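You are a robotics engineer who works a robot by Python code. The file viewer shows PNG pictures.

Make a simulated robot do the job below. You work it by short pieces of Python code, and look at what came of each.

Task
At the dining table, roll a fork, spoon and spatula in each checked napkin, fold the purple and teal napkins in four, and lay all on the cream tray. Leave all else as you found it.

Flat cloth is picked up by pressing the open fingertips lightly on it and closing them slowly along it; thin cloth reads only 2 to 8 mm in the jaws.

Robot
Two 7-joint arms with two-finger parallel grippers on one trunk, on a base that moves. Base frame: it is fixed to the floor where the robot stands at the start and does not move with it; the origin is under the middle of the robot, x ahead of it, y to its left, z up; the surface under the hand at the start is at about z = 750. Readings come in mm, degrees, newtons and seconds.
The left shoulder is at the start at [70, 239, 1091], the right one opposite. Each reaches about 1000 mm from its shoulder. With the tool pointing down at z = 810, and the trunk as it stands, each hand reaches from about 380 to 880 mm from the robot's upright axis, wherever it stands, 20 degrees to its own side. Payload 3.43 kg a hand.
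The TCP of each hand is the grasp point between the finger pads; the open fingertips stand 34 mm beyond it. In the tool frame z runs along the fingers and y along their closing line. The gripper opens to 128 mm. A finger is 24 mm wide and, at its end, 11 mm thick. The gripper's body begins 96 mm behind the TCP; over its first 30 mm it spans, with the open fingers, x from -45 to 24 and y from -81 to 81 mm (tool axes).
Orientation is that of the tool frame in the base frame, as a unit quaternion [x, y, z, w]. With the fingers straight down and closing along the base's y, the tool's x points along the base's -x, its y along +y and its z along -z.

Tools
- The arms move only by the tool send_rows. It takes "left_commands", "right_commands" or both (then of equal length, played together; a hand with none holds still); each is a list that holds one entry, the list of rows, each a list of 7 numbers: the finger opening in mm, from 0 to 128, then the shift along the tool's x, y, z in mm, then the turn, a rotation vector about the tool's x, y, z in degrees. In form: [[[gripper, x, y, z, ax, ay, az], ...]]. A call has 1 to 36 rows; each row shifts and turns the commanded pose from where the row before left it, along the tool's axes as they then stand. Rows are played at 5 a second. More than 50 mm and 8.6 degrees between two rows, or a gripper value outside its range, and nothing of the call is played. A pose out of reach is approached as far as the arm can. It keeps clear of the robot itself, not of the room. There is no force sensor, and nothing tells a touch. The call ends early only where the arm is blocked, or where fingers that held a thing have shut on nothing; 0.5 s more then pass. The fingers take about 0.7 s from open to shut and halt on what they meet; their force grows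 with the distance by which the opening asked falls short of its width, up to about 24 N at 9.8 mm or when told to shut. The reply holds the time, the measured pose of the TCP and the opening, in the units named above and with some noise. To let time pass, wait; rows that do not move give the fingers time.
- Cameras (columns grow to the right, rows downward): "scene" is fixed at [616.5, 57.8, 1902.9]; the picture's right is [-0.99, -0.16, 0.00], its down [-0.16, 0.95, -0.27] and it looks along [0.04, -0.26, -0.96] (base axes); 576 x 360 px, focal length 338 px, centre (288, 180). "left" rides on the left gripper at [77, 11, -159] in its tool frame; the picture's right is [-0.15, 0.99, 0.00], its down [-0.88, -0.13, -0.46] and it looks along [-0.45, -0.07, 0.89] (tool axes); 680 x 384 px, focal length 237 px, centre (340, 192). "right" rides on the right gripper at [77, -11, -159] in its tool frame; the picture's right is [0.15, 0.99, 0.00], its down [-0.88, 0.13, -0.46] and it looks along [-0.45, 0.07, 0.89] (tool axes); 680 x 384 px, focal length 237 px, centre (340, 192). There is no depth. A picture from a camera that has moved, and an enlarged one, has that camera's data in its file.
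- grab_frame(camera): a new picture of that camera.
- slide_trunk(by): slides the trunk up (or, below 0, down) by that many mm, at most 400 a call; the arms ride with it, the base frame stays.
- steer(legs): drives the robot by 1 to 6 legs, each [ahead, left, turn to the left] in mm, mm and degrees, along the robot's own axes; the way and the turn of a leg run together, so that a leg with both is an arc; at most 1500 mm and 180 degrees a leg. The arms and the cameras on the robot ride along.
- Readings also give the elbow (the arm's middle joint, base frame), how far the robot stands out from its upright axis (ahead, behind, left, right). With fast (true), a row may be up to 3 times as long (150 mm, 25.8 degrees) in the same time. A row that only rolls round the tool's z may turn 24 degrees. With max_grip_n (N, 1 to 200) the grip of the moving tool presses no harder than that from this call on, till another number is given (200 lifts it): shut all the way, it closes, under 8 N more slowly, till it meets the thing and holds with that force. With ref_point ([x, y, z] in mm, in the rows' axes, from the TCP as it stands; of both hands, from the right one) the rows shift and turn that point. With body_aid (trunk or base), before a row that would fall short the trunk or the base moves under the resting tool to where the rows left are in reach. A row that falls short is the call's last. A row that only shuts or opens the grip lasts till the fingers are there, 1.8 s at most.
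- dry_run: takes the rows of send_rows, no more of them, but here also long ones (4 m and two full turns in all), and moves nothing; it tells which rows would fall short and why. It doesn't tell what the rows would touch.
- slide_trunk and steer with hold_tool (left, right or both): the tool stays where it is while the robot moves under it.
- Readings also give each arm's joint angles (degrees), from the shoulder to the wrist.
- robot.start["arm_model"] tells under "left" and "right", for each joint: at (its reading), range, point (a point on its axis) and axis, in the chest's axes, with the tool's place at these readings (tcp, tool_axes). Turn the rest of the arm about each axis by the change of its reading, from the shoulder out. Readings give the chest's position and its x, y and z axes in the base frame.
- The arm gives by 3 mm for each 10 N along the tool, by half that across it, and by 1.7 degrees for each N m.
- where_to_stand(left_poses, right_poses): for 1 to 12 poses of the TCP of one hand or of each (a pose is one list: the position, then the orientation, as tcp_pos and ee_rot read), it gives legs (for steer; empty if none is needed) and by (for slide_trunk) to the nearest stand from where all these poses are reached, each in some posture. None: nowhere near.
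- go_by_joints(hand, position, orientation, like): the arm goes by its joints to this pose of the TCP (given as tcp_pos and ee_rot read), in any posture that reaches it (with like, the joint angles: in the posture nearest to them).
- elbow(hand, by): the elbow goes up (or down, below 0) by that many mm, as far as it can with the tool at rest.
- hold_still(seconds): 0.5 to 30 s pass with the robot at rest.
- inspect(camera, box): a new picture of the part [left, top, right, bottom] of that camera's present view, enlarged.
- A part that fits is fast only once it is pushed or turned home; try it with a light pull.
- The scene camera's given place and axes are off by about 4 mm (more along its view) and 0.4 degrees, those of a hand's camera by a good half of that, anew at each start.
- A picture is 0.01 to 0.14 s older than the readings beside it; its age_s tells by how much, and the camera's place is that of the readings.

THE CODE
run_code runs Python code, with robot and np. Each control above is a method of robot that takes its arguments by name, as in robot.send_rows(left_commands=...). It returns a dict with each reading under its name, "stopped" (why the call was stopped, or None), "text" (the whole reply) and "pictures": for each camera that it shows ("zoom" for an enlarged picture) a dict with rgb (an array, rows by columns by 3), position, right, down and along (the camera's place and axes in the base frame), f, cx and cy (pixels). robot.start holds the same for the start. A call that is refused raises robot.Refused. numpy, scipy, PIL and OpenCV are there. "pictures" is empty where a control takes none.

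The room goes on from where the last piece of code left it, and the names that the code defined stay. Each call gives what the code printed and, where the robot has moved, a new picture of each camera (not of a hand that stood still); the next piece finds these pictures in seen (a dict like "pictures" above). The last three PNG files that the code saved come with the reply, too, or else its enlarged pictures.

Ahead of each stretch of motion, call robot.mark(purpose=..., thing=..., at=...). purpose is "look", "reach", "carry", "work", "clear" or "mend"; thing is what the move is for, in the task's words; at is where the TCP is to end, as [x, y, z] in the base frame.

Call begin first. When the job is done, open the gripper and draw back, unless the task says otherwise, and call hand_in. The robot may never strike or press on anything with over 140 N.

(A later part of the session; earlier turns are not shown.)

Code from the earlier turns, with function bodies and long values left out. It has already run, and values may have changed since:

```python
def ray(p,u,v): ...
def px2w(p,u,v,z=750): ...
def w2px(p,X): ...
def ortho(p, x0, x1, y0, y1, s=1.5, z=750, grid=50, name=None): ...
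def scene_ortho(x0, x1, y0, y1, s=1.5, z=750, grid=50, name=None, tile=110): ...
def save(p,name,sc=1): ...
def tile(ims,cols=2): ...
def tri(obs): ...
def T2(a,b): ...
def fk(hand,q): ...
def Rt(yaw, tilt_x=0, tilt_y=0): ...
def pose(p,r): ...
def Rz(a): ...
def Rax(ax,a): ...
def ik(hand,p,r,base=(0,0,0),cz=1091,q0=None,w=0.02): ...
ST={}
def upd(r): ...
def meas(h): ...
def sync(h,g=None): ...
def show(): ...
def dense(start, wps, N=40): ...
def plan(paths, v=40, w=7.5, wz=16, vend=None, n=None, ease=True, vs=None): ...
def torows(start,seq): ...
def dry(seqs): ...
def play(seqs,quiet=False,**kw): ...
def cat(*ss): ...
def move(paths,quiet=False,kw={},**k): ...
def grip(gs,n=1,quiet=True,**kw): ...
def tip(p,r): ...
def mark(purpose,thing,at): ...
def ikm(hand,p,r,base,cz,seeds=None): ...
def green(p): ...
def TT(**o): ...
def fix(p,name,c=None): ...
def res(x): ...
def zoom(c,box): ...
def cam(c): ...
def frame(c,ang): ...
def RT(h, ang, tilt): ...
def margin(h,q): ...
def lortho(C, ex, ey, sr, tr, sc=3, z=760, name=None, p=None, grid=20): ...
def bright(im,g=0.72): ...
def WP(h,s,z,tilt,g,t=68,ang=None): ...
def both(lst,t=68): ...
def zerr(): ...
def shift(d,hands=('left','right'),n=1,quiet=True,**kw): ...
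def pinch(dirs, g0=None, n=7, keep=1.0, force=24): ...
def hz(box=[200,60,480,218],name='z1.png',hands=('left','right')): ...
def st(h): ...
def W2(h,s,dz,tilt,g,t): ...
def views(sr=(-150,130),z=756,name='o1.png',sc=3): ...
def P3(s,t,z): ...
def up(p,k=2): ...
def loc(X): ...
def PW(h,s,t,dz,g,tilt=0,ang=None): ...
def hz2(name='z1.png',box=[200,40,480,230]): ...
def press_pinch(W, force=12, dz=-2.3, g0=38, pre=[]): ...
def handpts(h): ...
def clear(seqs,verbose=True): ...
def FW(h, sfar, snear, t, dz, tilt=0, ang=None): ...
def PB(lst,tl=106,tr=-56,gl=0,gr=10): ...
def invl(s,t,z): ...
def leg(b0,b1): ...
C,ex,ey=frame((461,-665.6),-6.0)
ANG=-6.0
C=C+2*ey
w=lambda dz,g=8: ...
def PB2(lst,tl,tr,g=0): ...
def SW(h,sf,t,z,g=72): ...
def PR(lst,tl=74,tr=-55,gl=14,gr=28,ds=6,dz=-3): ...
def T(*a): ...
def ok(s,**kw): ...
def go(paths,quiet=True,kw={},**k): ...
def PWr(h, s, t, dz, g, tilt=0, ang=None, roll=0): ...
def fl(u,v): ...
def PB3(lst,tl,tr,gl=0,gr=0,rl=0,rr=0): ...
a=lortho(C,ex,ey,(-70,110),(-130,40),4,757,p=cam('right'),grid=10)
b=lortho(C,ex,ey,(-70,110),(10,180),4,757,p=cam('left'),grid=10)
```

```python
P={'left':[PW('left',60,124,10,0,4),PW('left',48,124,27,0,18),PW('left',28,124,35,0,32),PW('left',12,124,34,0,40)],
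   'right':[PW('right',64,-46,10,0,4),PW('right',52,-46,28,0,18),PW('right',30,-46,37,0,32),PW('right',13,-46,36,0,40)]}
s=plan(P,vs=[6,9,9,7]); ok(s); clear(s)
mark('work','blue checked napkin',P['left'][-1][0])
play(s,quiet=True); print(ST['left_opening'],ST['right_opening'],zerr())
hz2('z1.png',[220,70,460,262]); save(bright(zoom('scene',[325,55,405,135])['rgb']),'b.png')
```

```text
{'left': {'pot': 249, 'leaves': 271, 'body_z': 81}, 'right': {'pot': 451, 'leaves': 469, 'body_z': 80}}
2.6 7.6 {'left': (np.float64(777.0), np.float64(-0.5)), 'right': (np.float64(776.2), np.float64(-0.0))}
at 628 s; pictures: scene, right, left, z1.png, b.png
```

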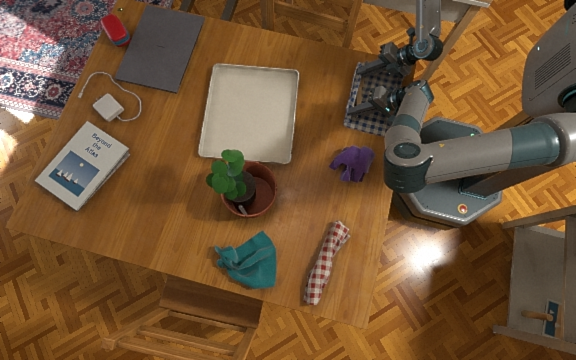

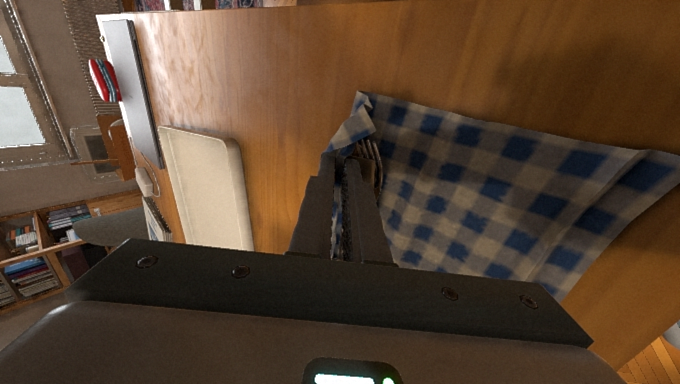

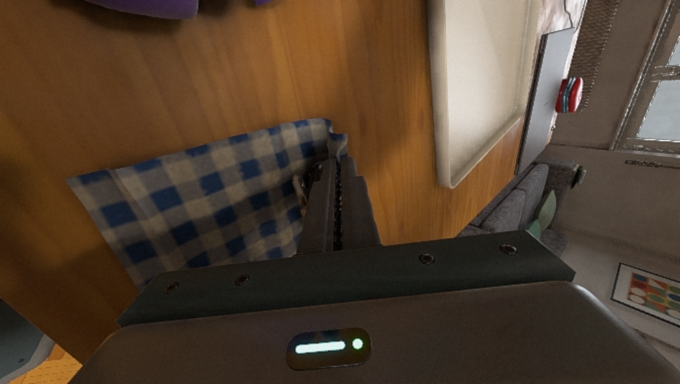

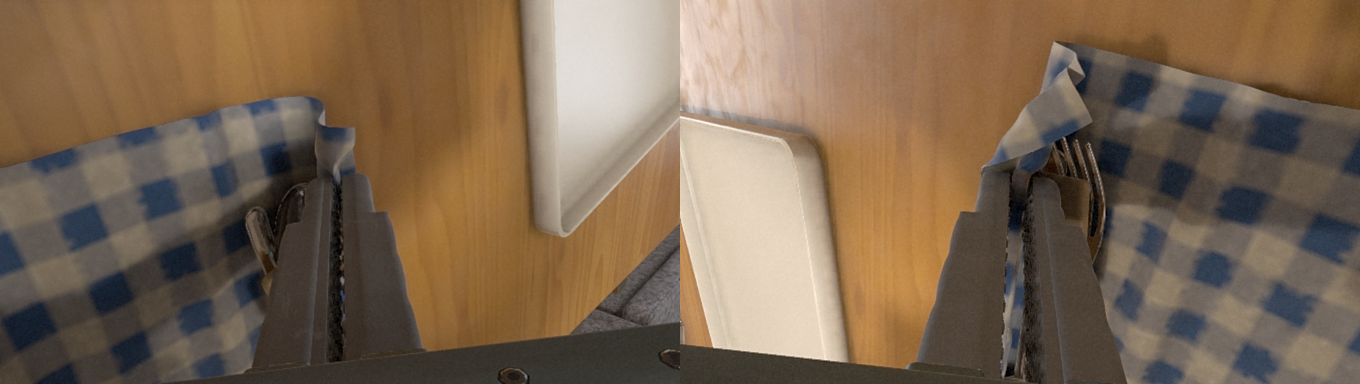

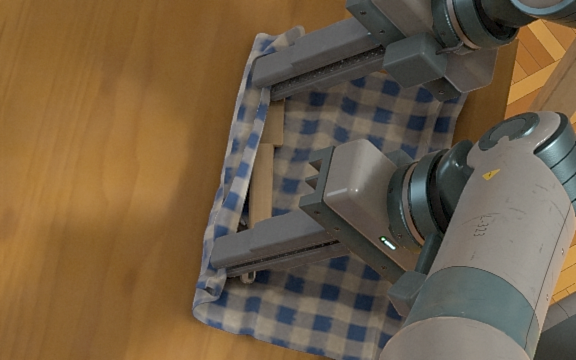

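```python
P={'left':[PW('left',-11,124,34,0,42)],'right':[PW('right',-11,-46,36,0,42)]}
go(P,v=6); print(ST['left_opening'],ST['right_opening'],zerr())
hz2('z1.png',[220,70,460,262]); save(bright(zoom('scene',[325,55,405,135])['rgb']),'b.png')
```

```text
2.6 7.6 {'left': (np.float64(776.8), np.float64(0.0)), 'right': (np.float64(774.9), np.float64(-0.6))}
at 629 s; pictures: scene, right, left, z1.png, b.png
```

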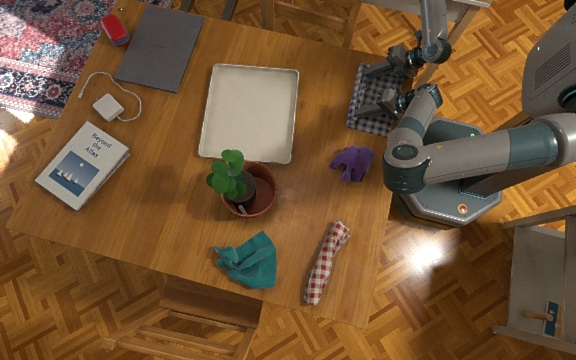

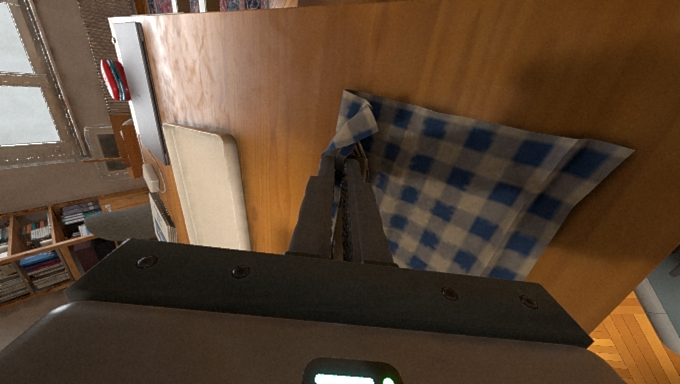

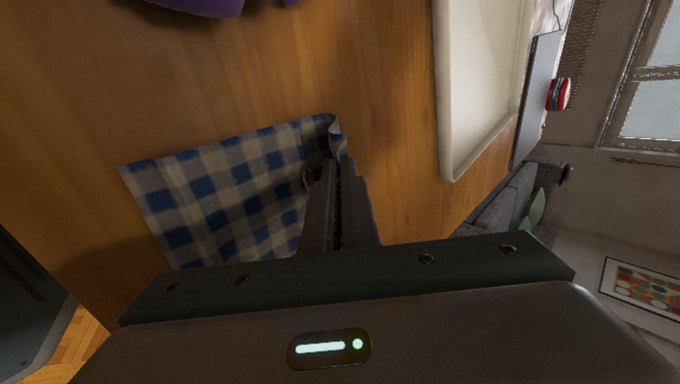

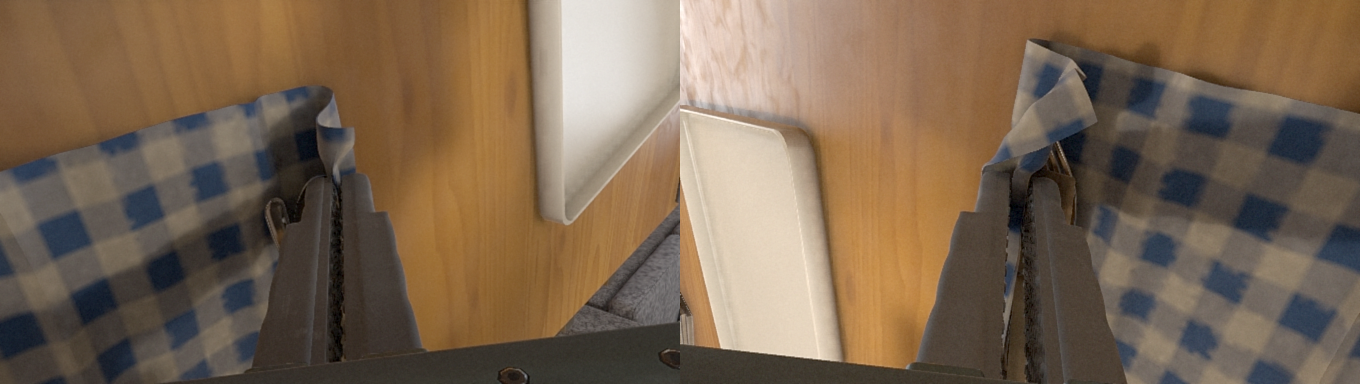

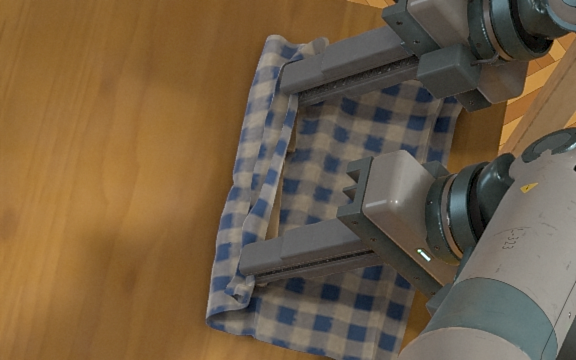

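```python
sn,cs=np.sin(np.radians(42)),np.cos(np.radians(42))
def rel(h,t,z0):
    return [PW(h,-19,t,z0,0,42),PW(h,-19+6*cs,t,z0+6*sn,17,42),PW(h,-19+6*cs-26*sn,t,z0+6*sn+26*cs-4,17,38),PW(h,-105,t,62,32,8),PW(h,-135,t,46,34,0)]
P={'left':rel('left',124,33),'right':rel('right',-46,35)}
s=plan(P,vs=[5,2,10,26,16]); print([round(x[2]) for x in s['left']]); ok(s); clear(s)
mark('reach','near edge of the blue napkin',P['left'][-1][0])
play(s,quiet=True)
a=lortho(C,ex,ey,(-200,50),(-130,40),3.6,757,p=cam('right'),grid=10); b=lortho(C,ex,ey,(-200,50),(10,190),3.6,757,p=cam('left'),grid=10); save(tile([b,a]),'o2.png')
save(bright(zoom('scene',[335,55,415,135])['rgb']),'b.png')
```

```text
[0, 0, 7, 11, 16, 17, 17, 19, 23, 26, 30, 33, 34, 34]
{'left': {'pot': 372, 'leaves': 395, 'body_z': 75}, 'right': {'pot': 520, 'leaves': 535, 'body_z': 74}}
at 633 s; pictures: scene, right, left, o2.png, b.png
```

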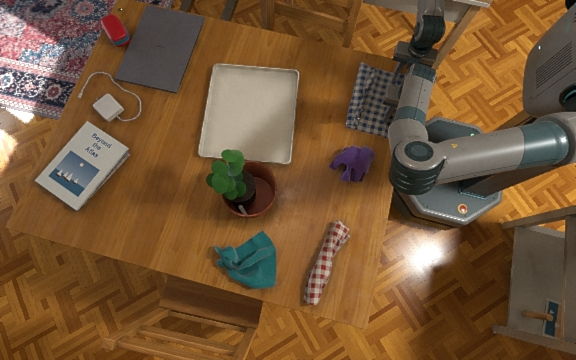

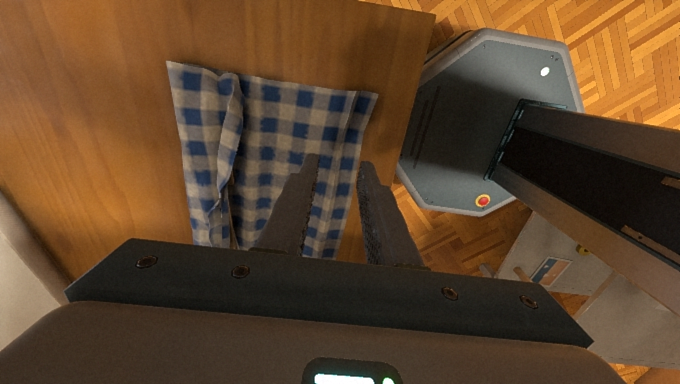

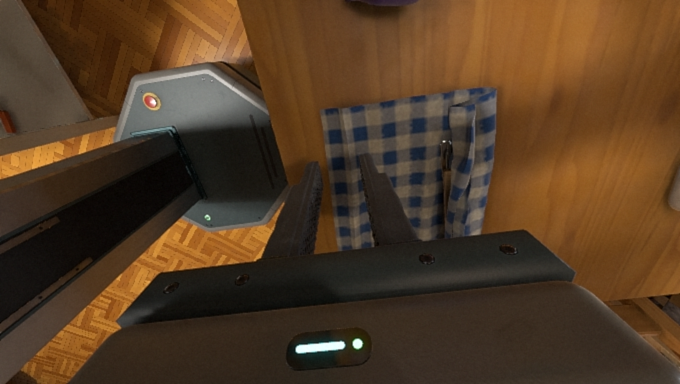

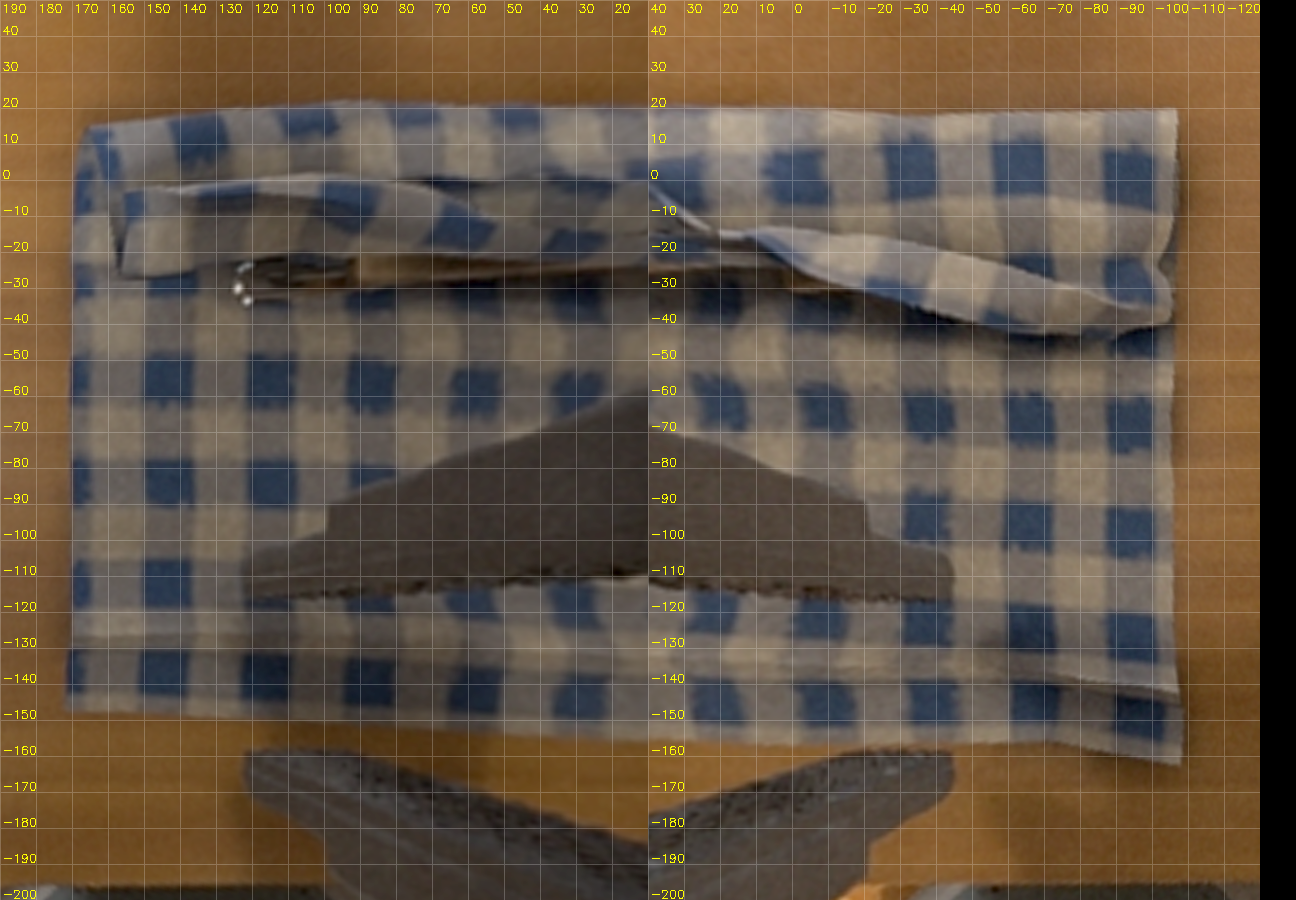

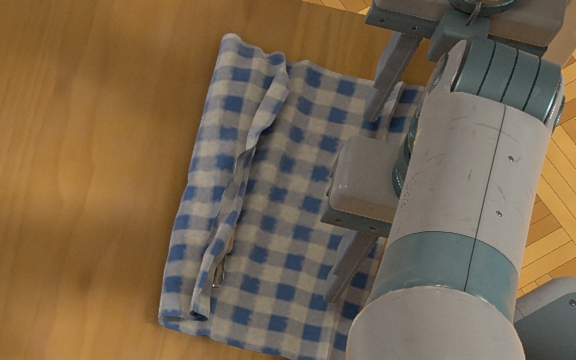

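```python
press_pinch({'left':(-126,124,ANG+2),'right':(-134,-50,ANG+2)},8,-2.2,28)
hz2('z1.png',[200,70,480,262])
```

```text
{'left': (np.float64(751.3), np.float64(2.0)), 'right': (np.float64(748.9), np.float64(2.9))} 2.0 2.0
at 638 s; pictures: scene, right, left, z1.png
```

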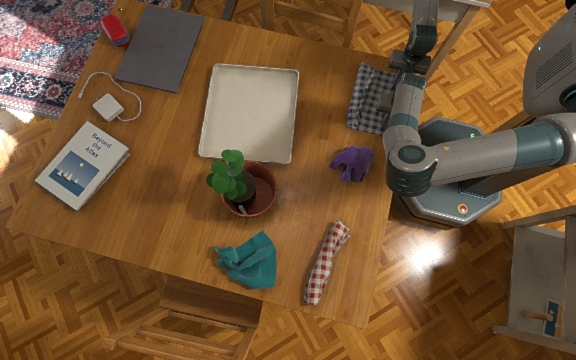

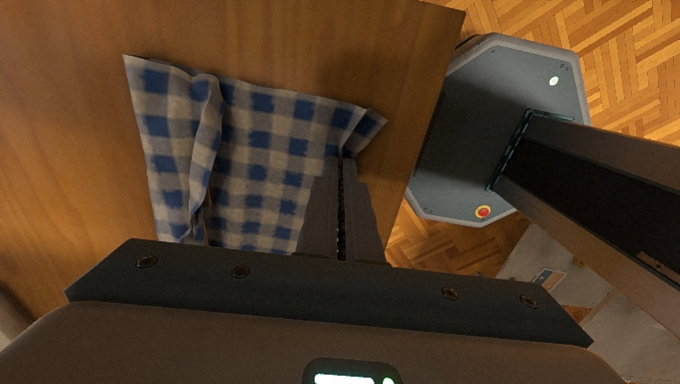

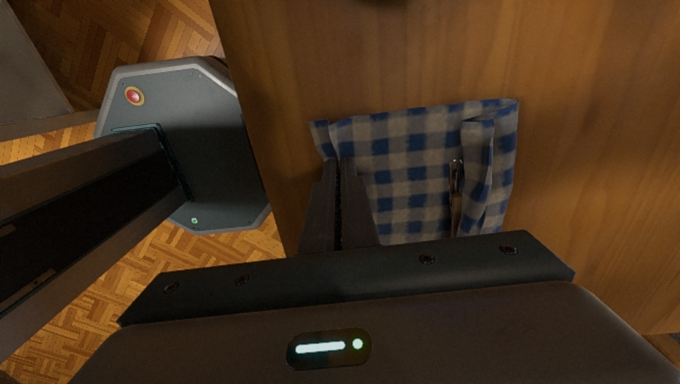

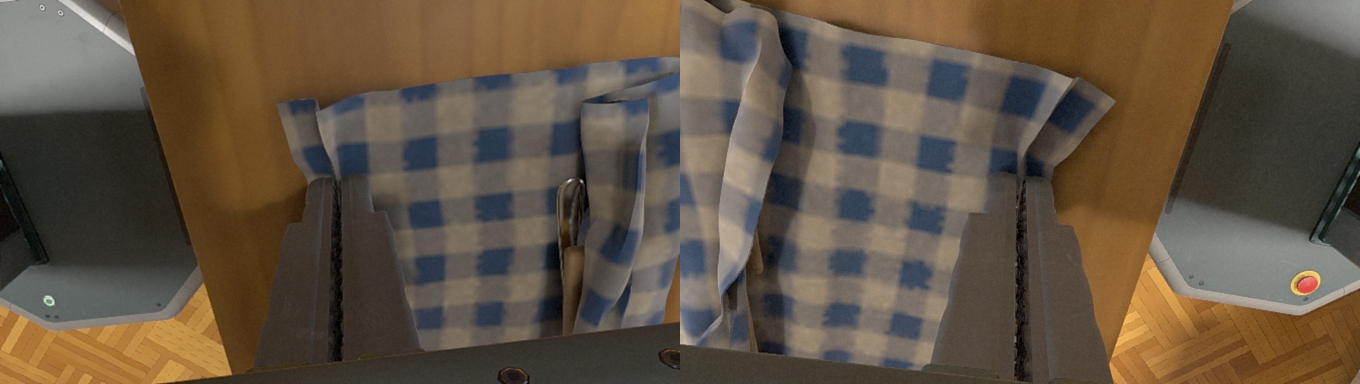

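```python
L=[(-120,14,0),(-98,50,-4),(-55,72,-12),(-15,62,-22),(10,38,-30),(24,17,-34)]
P={'left':[PW('left',s_,124,z,0,t,ANG+1) for s_,z,t in L],'right':[PW('right',s_+d,-50,z+e,0,t,ANG+1) for (s_,z,t),d,e in zip(L,(-8,-5,0,3,3,3),(0,3,5,3,1,0))]}
s=plan(P,vs=[8,18,20,18,14,8]); ok(s); clear(s)
mark('work','blue checked napkin',P['left'][-1][0])
play(s,quiet=True); print(ST['left_opening'],ST['right_opening'],zerr())
hz2('z1.png',[220,70,460,262]); save(bright(zoom('scene',[335,55,415,135])['rgb']),'b.png')
```

```text
{'left': {'pot': 216, 'leaves': 224, 'body_z': 79}, 'right': {'pot': 435, 'leaves': 433, 'body_z': 76}}
2.0 2.0 {'left': (np.float64(761.8), np.float64(-0.9)), 'right': (np.float64(758.7), np.float64(-0.7))}
at 643 s; pictures: scene, right, left, z1.png, b.png
```

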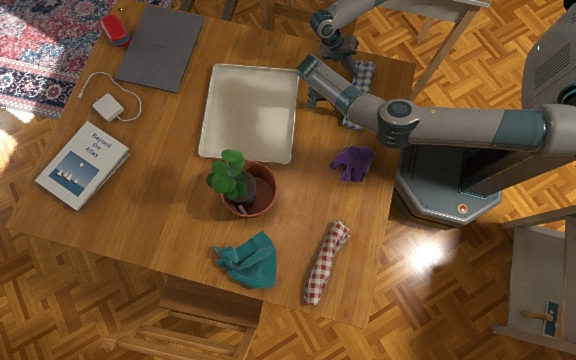

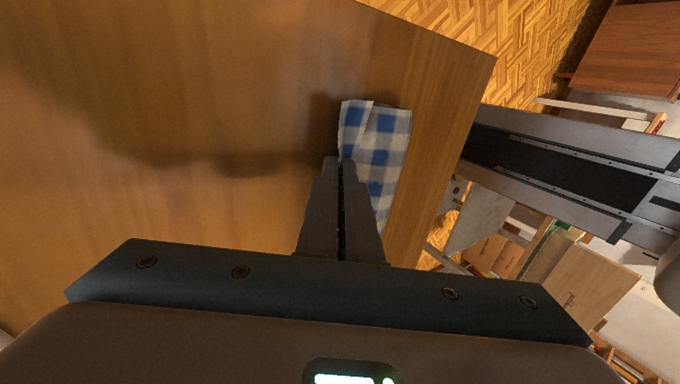

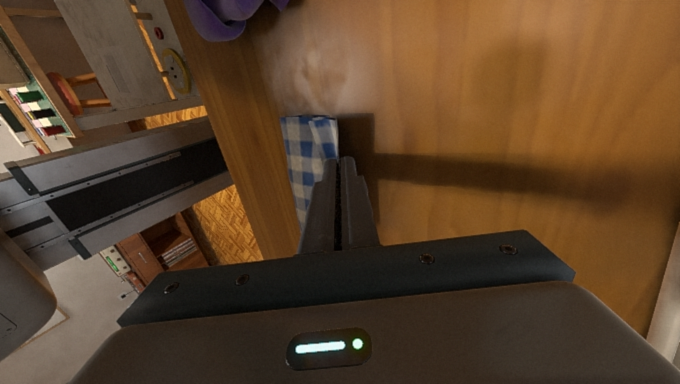

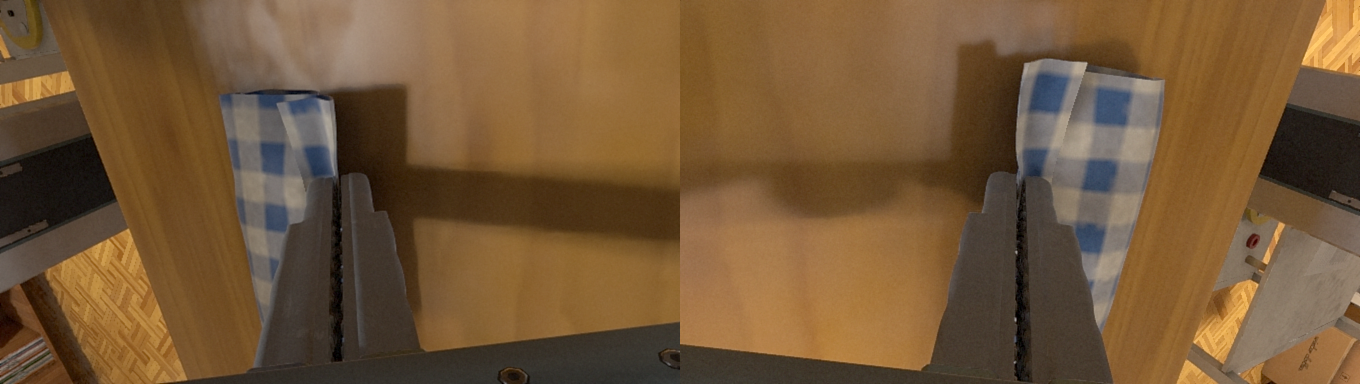

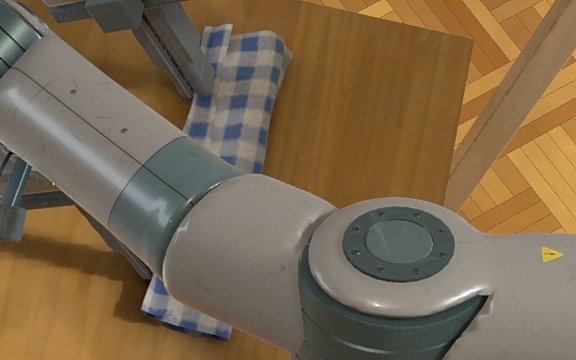

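```python
go({'left':[PW('left',37,124,9,0,-28,ANG+1)],'right':[PW('right',40,-50,9,0,-28,ANG+1)]},v=5); print(zerr())
sn,cs=np.sin(np.radians(28)),np.cos(np.radians(28))
def rel(h,t,s0): return [PW(h,s0-5*cs+3,t,9+7*sn+2,16,-28),PW(h,s0+10,t,36,18,-22),PW(h,s0-15,t,58,30,0)]
s=plan({'left':rel('left',124,37),'right':rel('right',-50,40)},vs=[2,10,16]); ok(s); play(s,quiet=True)
a=lortho(C,ex,ey,(-80,80),(-130,40),4,760,p=cam('right'),grid=10); b=lortho(C,ex,ey,(-80,80),(10,190),4,760,p=cam('left'),grid=10); save(tile([b,a]),'o2.png')
pL=zoom('left',[270,90,410,200]); pR=zoom('right',[280,80,420,190]); save(tile([bright(pL['rgb']),bright(pR['rgb'])]),'z1.png')
pS=zoom('scene',[335,105,385,140]); save(bright(pS['rgb']),'b.png')
```

```text
{'left': (np.float64(755.4), np.float64(-1.1)), 'right': (np.float64(752.9), np.float64(-0.3))}
at 647 s; pictures: scene, right, left, o2.png, z1.png, b.png
```

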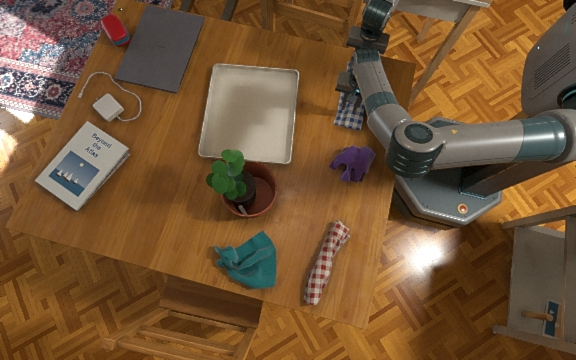

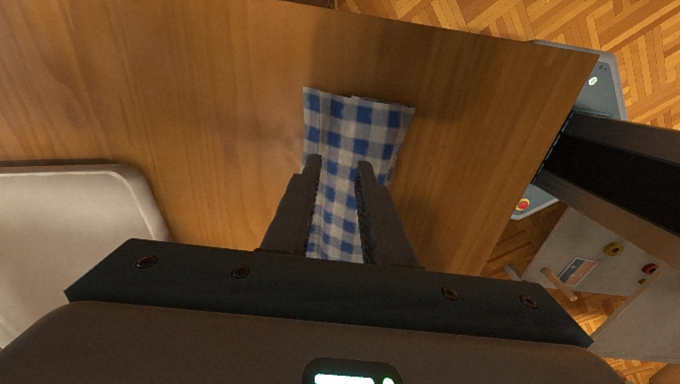

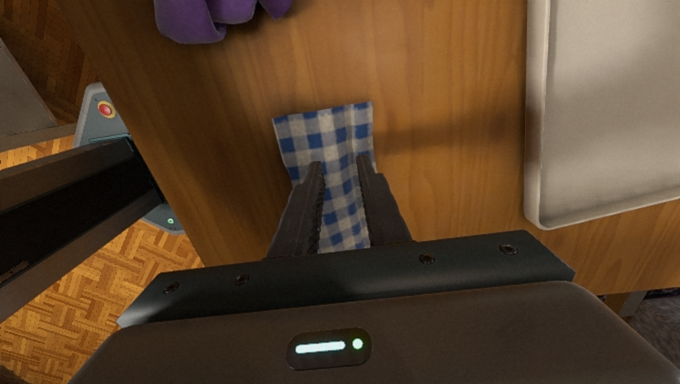

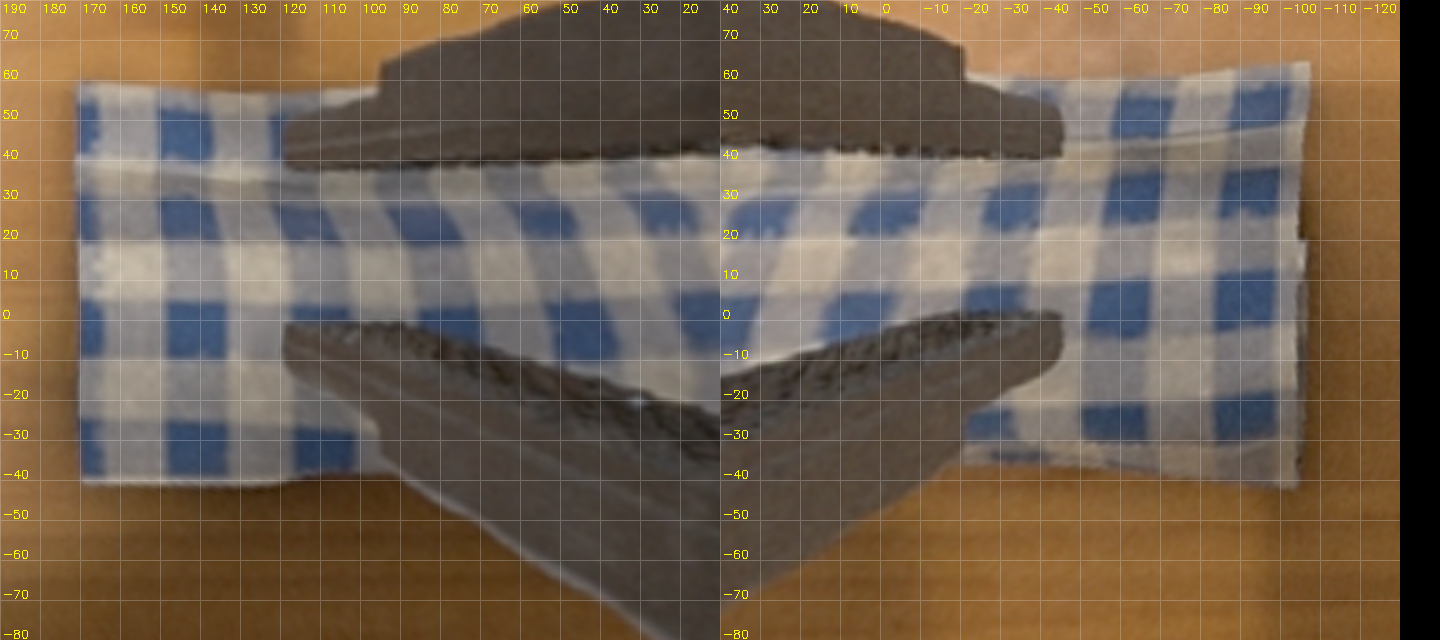

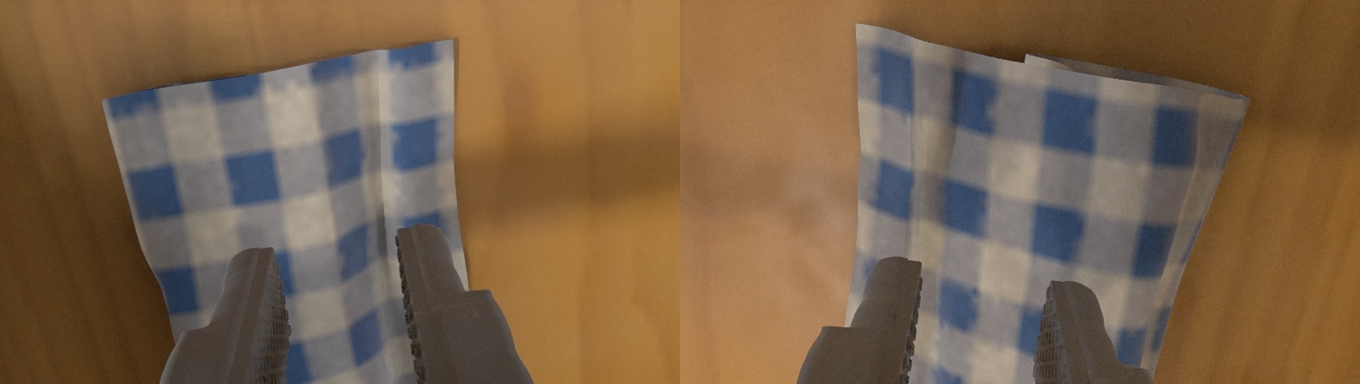

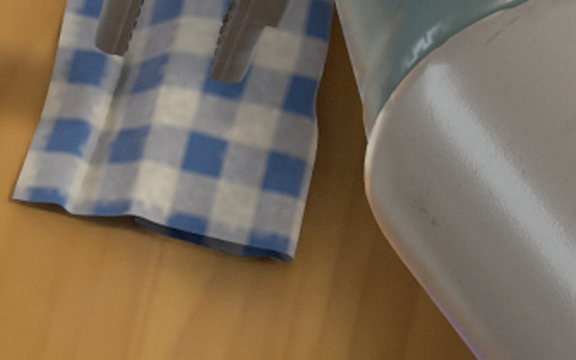

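```python
mark('reach','blue checked napkin roll',PW('left',-8,32,1.5,68)[0])
s=plan({'left':[PW('left',0,70,56,62,0),PW('left',-8,34,36,68),PW('left',-8,32,12,68),PW('left',-8,32,3,68)],
        'right':[PW('right',15,-100,64,30),PW('right',5,-135,72,40),PW('right',0,-140,72,50),PW('right',0,-140,72,50)]},vs=[26,22,12,5]); ok(s); play(s,quiet=True); print(zerr())
hz2('z1.png',[220,40,460,262])
```

```text
{'left': (np.float64(753.9), np.float64(-0.6)), 'right': (np.float64(819.5), np.float64(-0.7))}
at 650 s; pictures: scene, right, left, z1.png
```

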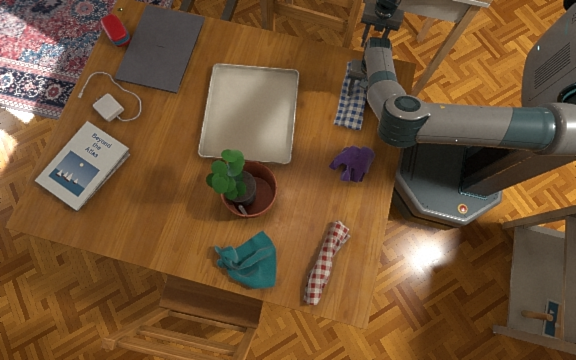

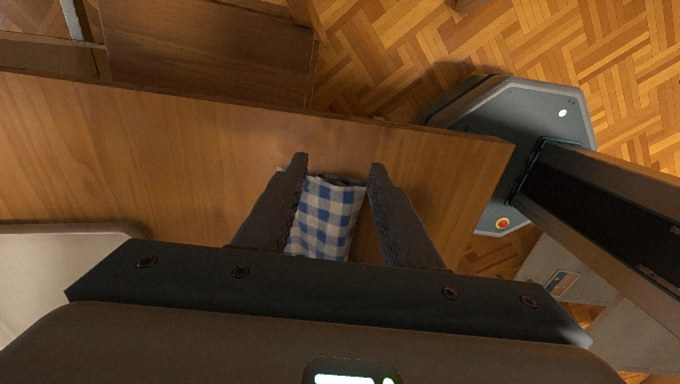

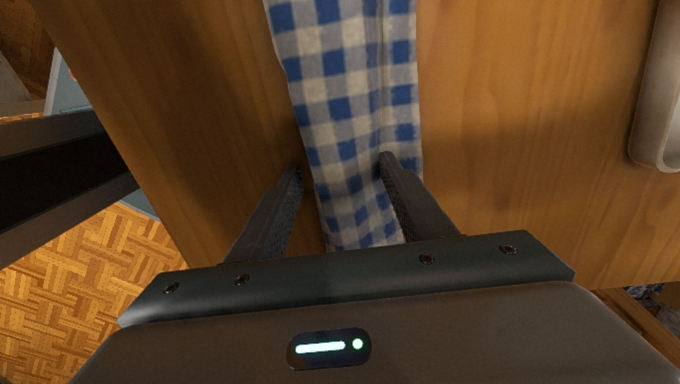

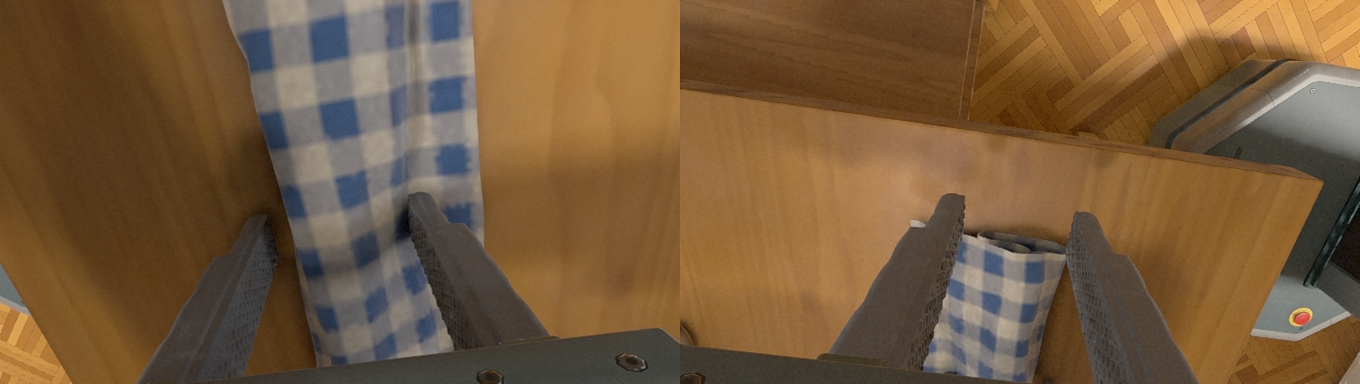

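```python
s=plan({'left':[PW('left',-7,32,1.2,64),PW('left',-7,32,1.2,8)]},n=13); print([round(x[2]) for x in s['left']])
play(s,quiet=True,max_grip_n=10); grip({'left':4},n=2); print(zerr(),ST['left_opening'])
save(tile([bright(zoom('left',[230,0,450,262])['rgb']),bright(zoom('right',[260,150,420,262])['rgb'])]),'z1.png')
```

```text
[63, 59, 54, 50, 45, 40, 36, 31, 26, 22, 17, 13, 8]
{'left': (np.float64(752.4), np.float64(-0.3)), 'right': (np.float64(819.5), np.float64(-0.7))} 20.8
at 655 s; pictures: scene, left, z1.png
```

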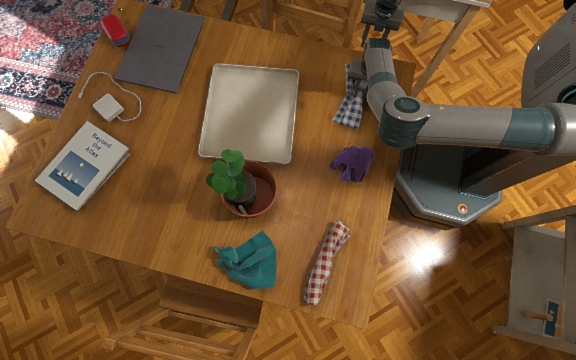

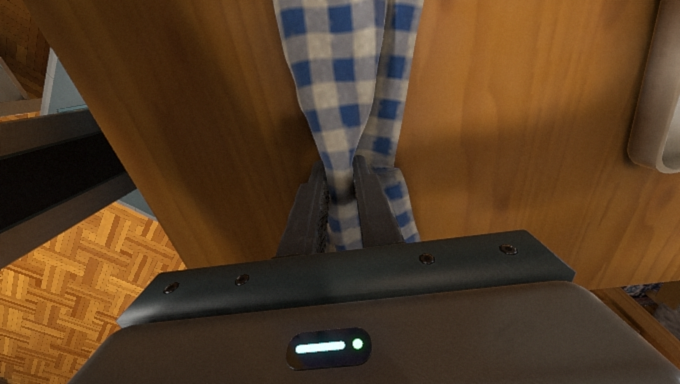

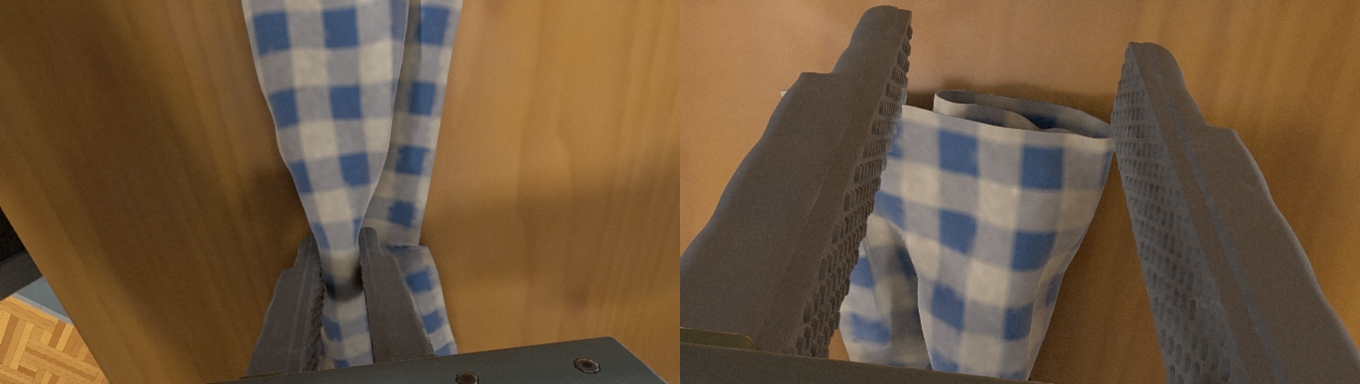

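```python
mark('work','blue checked napkin roll',PW('left',-110,32,85,4,-55)[0])
s=plan({'left':[PW('left',-7,32,14,4,0),PW('left',-22,32,42,4,-14),PW('left',-60,32,72,4,-36),PW('left',-110,32,88,4,-55)],
        'right':[PW('right',0,-150,76,50),PW('right',-10,-170,85,56),PW('right',-50,-185,105,64),PW('right',-95,-190,120,70)]},vs=[6,14,20,20]); ok(s); clear(s); play(s,quiet=True); print(ST['left_opening'])
save(tile([bright(zoom('left',[230,0,450,262])['rgb']),bright(zoom('right',[260,130,440,262])['rgb'])]),'z1.png')
```

```text
{'left': {'pot': 332, 'leaves': 343, 'body_z': 95}, 'right': {'pot': 569, 'leaves': 580, 'body_z': 201}}
20.8
at 658 s; pictures: scene, right, left, z1.png
```

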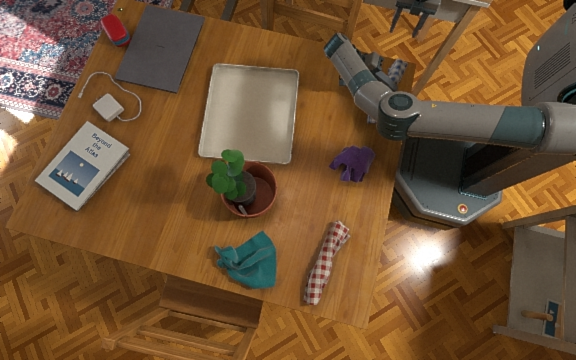

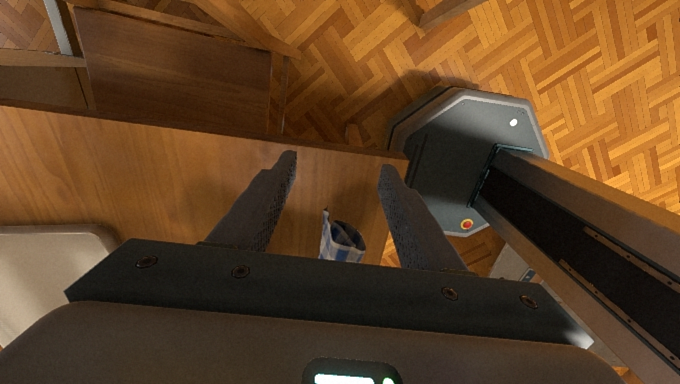

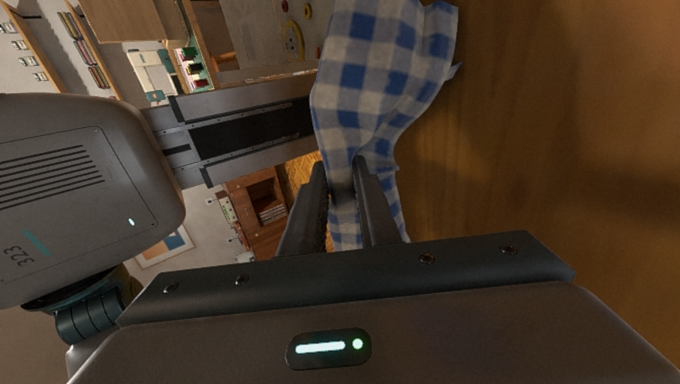

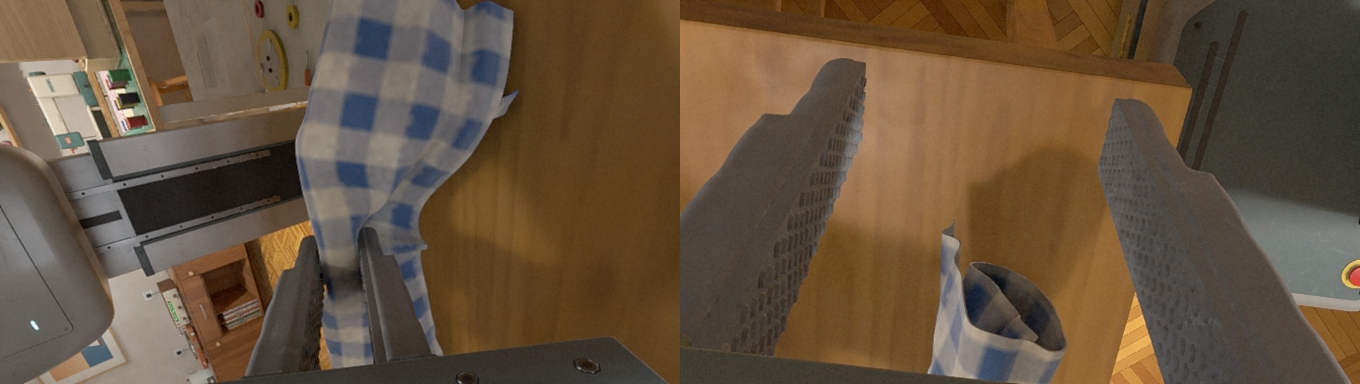

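```python
L=[(-104,72,-56),(-76,46,-54),(-50,28,-47),(-26,19,-33),(-10,10,-15),(-4,3.5,-2)]
s=plan({'left':[PW('left',a,32,z,4,t) for a,z,t in L],'right':[PW('right',a,tt,z,70) for a,tt,z in [(-85,-185,115),(-65,-178,105),(-45,-168,95),(-28,-160,85),(-15,-152,78),(-10,-150,75)]]},vs=[10,14,12,10,8,5]); ok(s); clear(s); play(s,quiet=True); print(ST['left_opening'],zerr())
save(tile([bright(zoom('left',[230,0,450,262])['rgb']),bright(zoom('right',[260,130,440,262])['rgb'])]),'z1.png')
save(bright(zoom('scene',[330,55,410,135])['rgb']),'b.png')
```

```text
{'left': {'pot': 311, 'leaves': 327, 'body_z': 55}, 'right': {'pot': 579, 'leaves': 590, 'body_z': 203}}
20.8 {'left': (np.float64(761.6), np.float64(6.6)), 'right': (np.float64(823.3), np.float64(0.1))}
at 662 s; pictures: scene, right, left, z1.png, b.png
```

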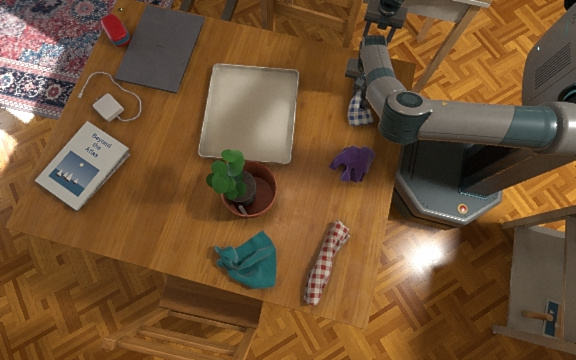

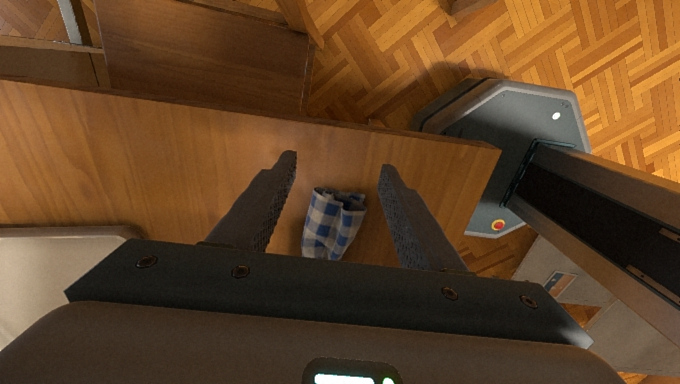

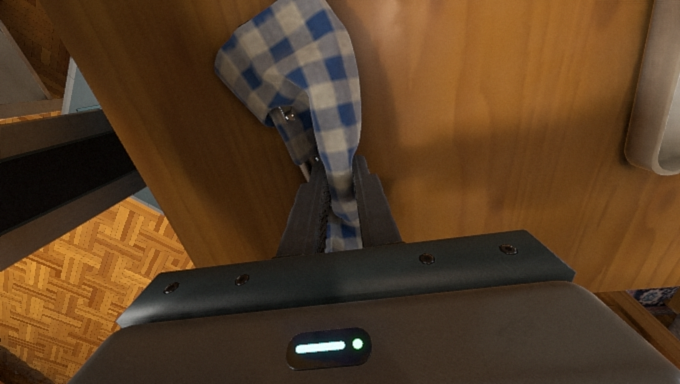

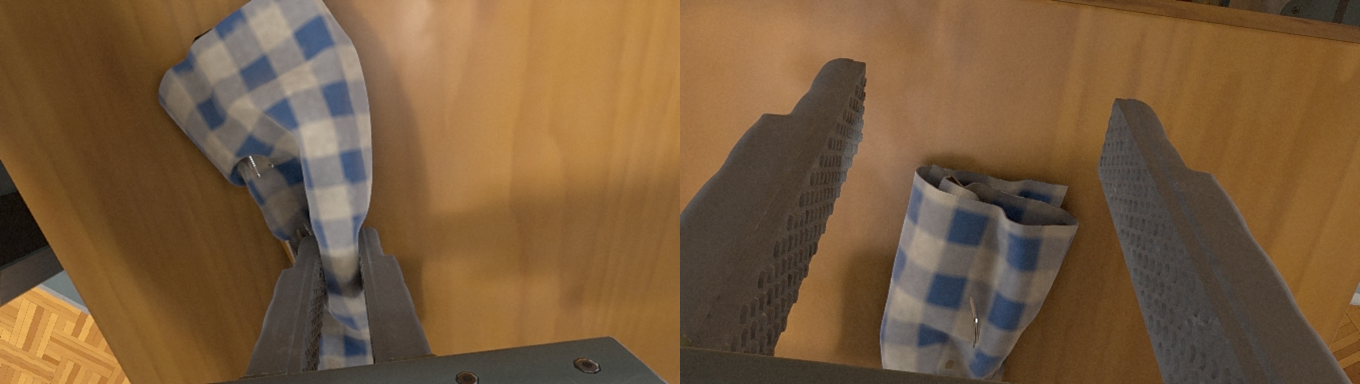

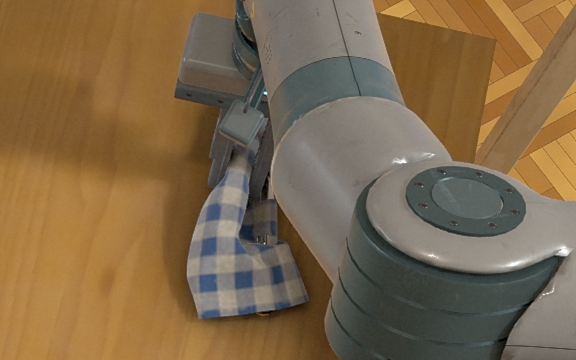

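```python
mark('clear','blue checked napkin roll',PW('left',-40,60,80,60)[0])
s=plan({'left':[PW('left',-4,32,10,4,-2),PW('left',-4,32,11,44,0),PW('left',-6,32,40,52,0),PW('left',-40,70,85,70,0)],
        'right':[PW('right',-10,-150,75,70),PW('right',-10,-145,75,70),PW('right',-12,-120,75,70),PW('right',-15,-70,80,80)]},vs=[6,1,12,22]); print([round(x[2]) for x in s['left']]); ok(s); play(s,quiet=True)
a=lortho(C,ex,ey,(-100,60),(-130,40),4,760,p=cam('right'),grid=10); b=lortho(C,ex,ey,(-100,60),(10,190),4,760,p=cam('left'),grid=10); save(tile([b,a]),'o2.png')
save(tile([bright(zoom('left',[280,70,440,262])['rgb']),bright(zoom('right',[260,110,420,262])['rgb'])]),'z1.png')
save(bright(zoom('scene',[335,75,395,135])['rgb']),'b.png')
```

```text
[4, 13, 21, 27, 33, 40, 45, 48, 52, 58, 63, 68, 70]
at 666 s; pictures: scene, right, left, o2.png, z1.png, b.png
```

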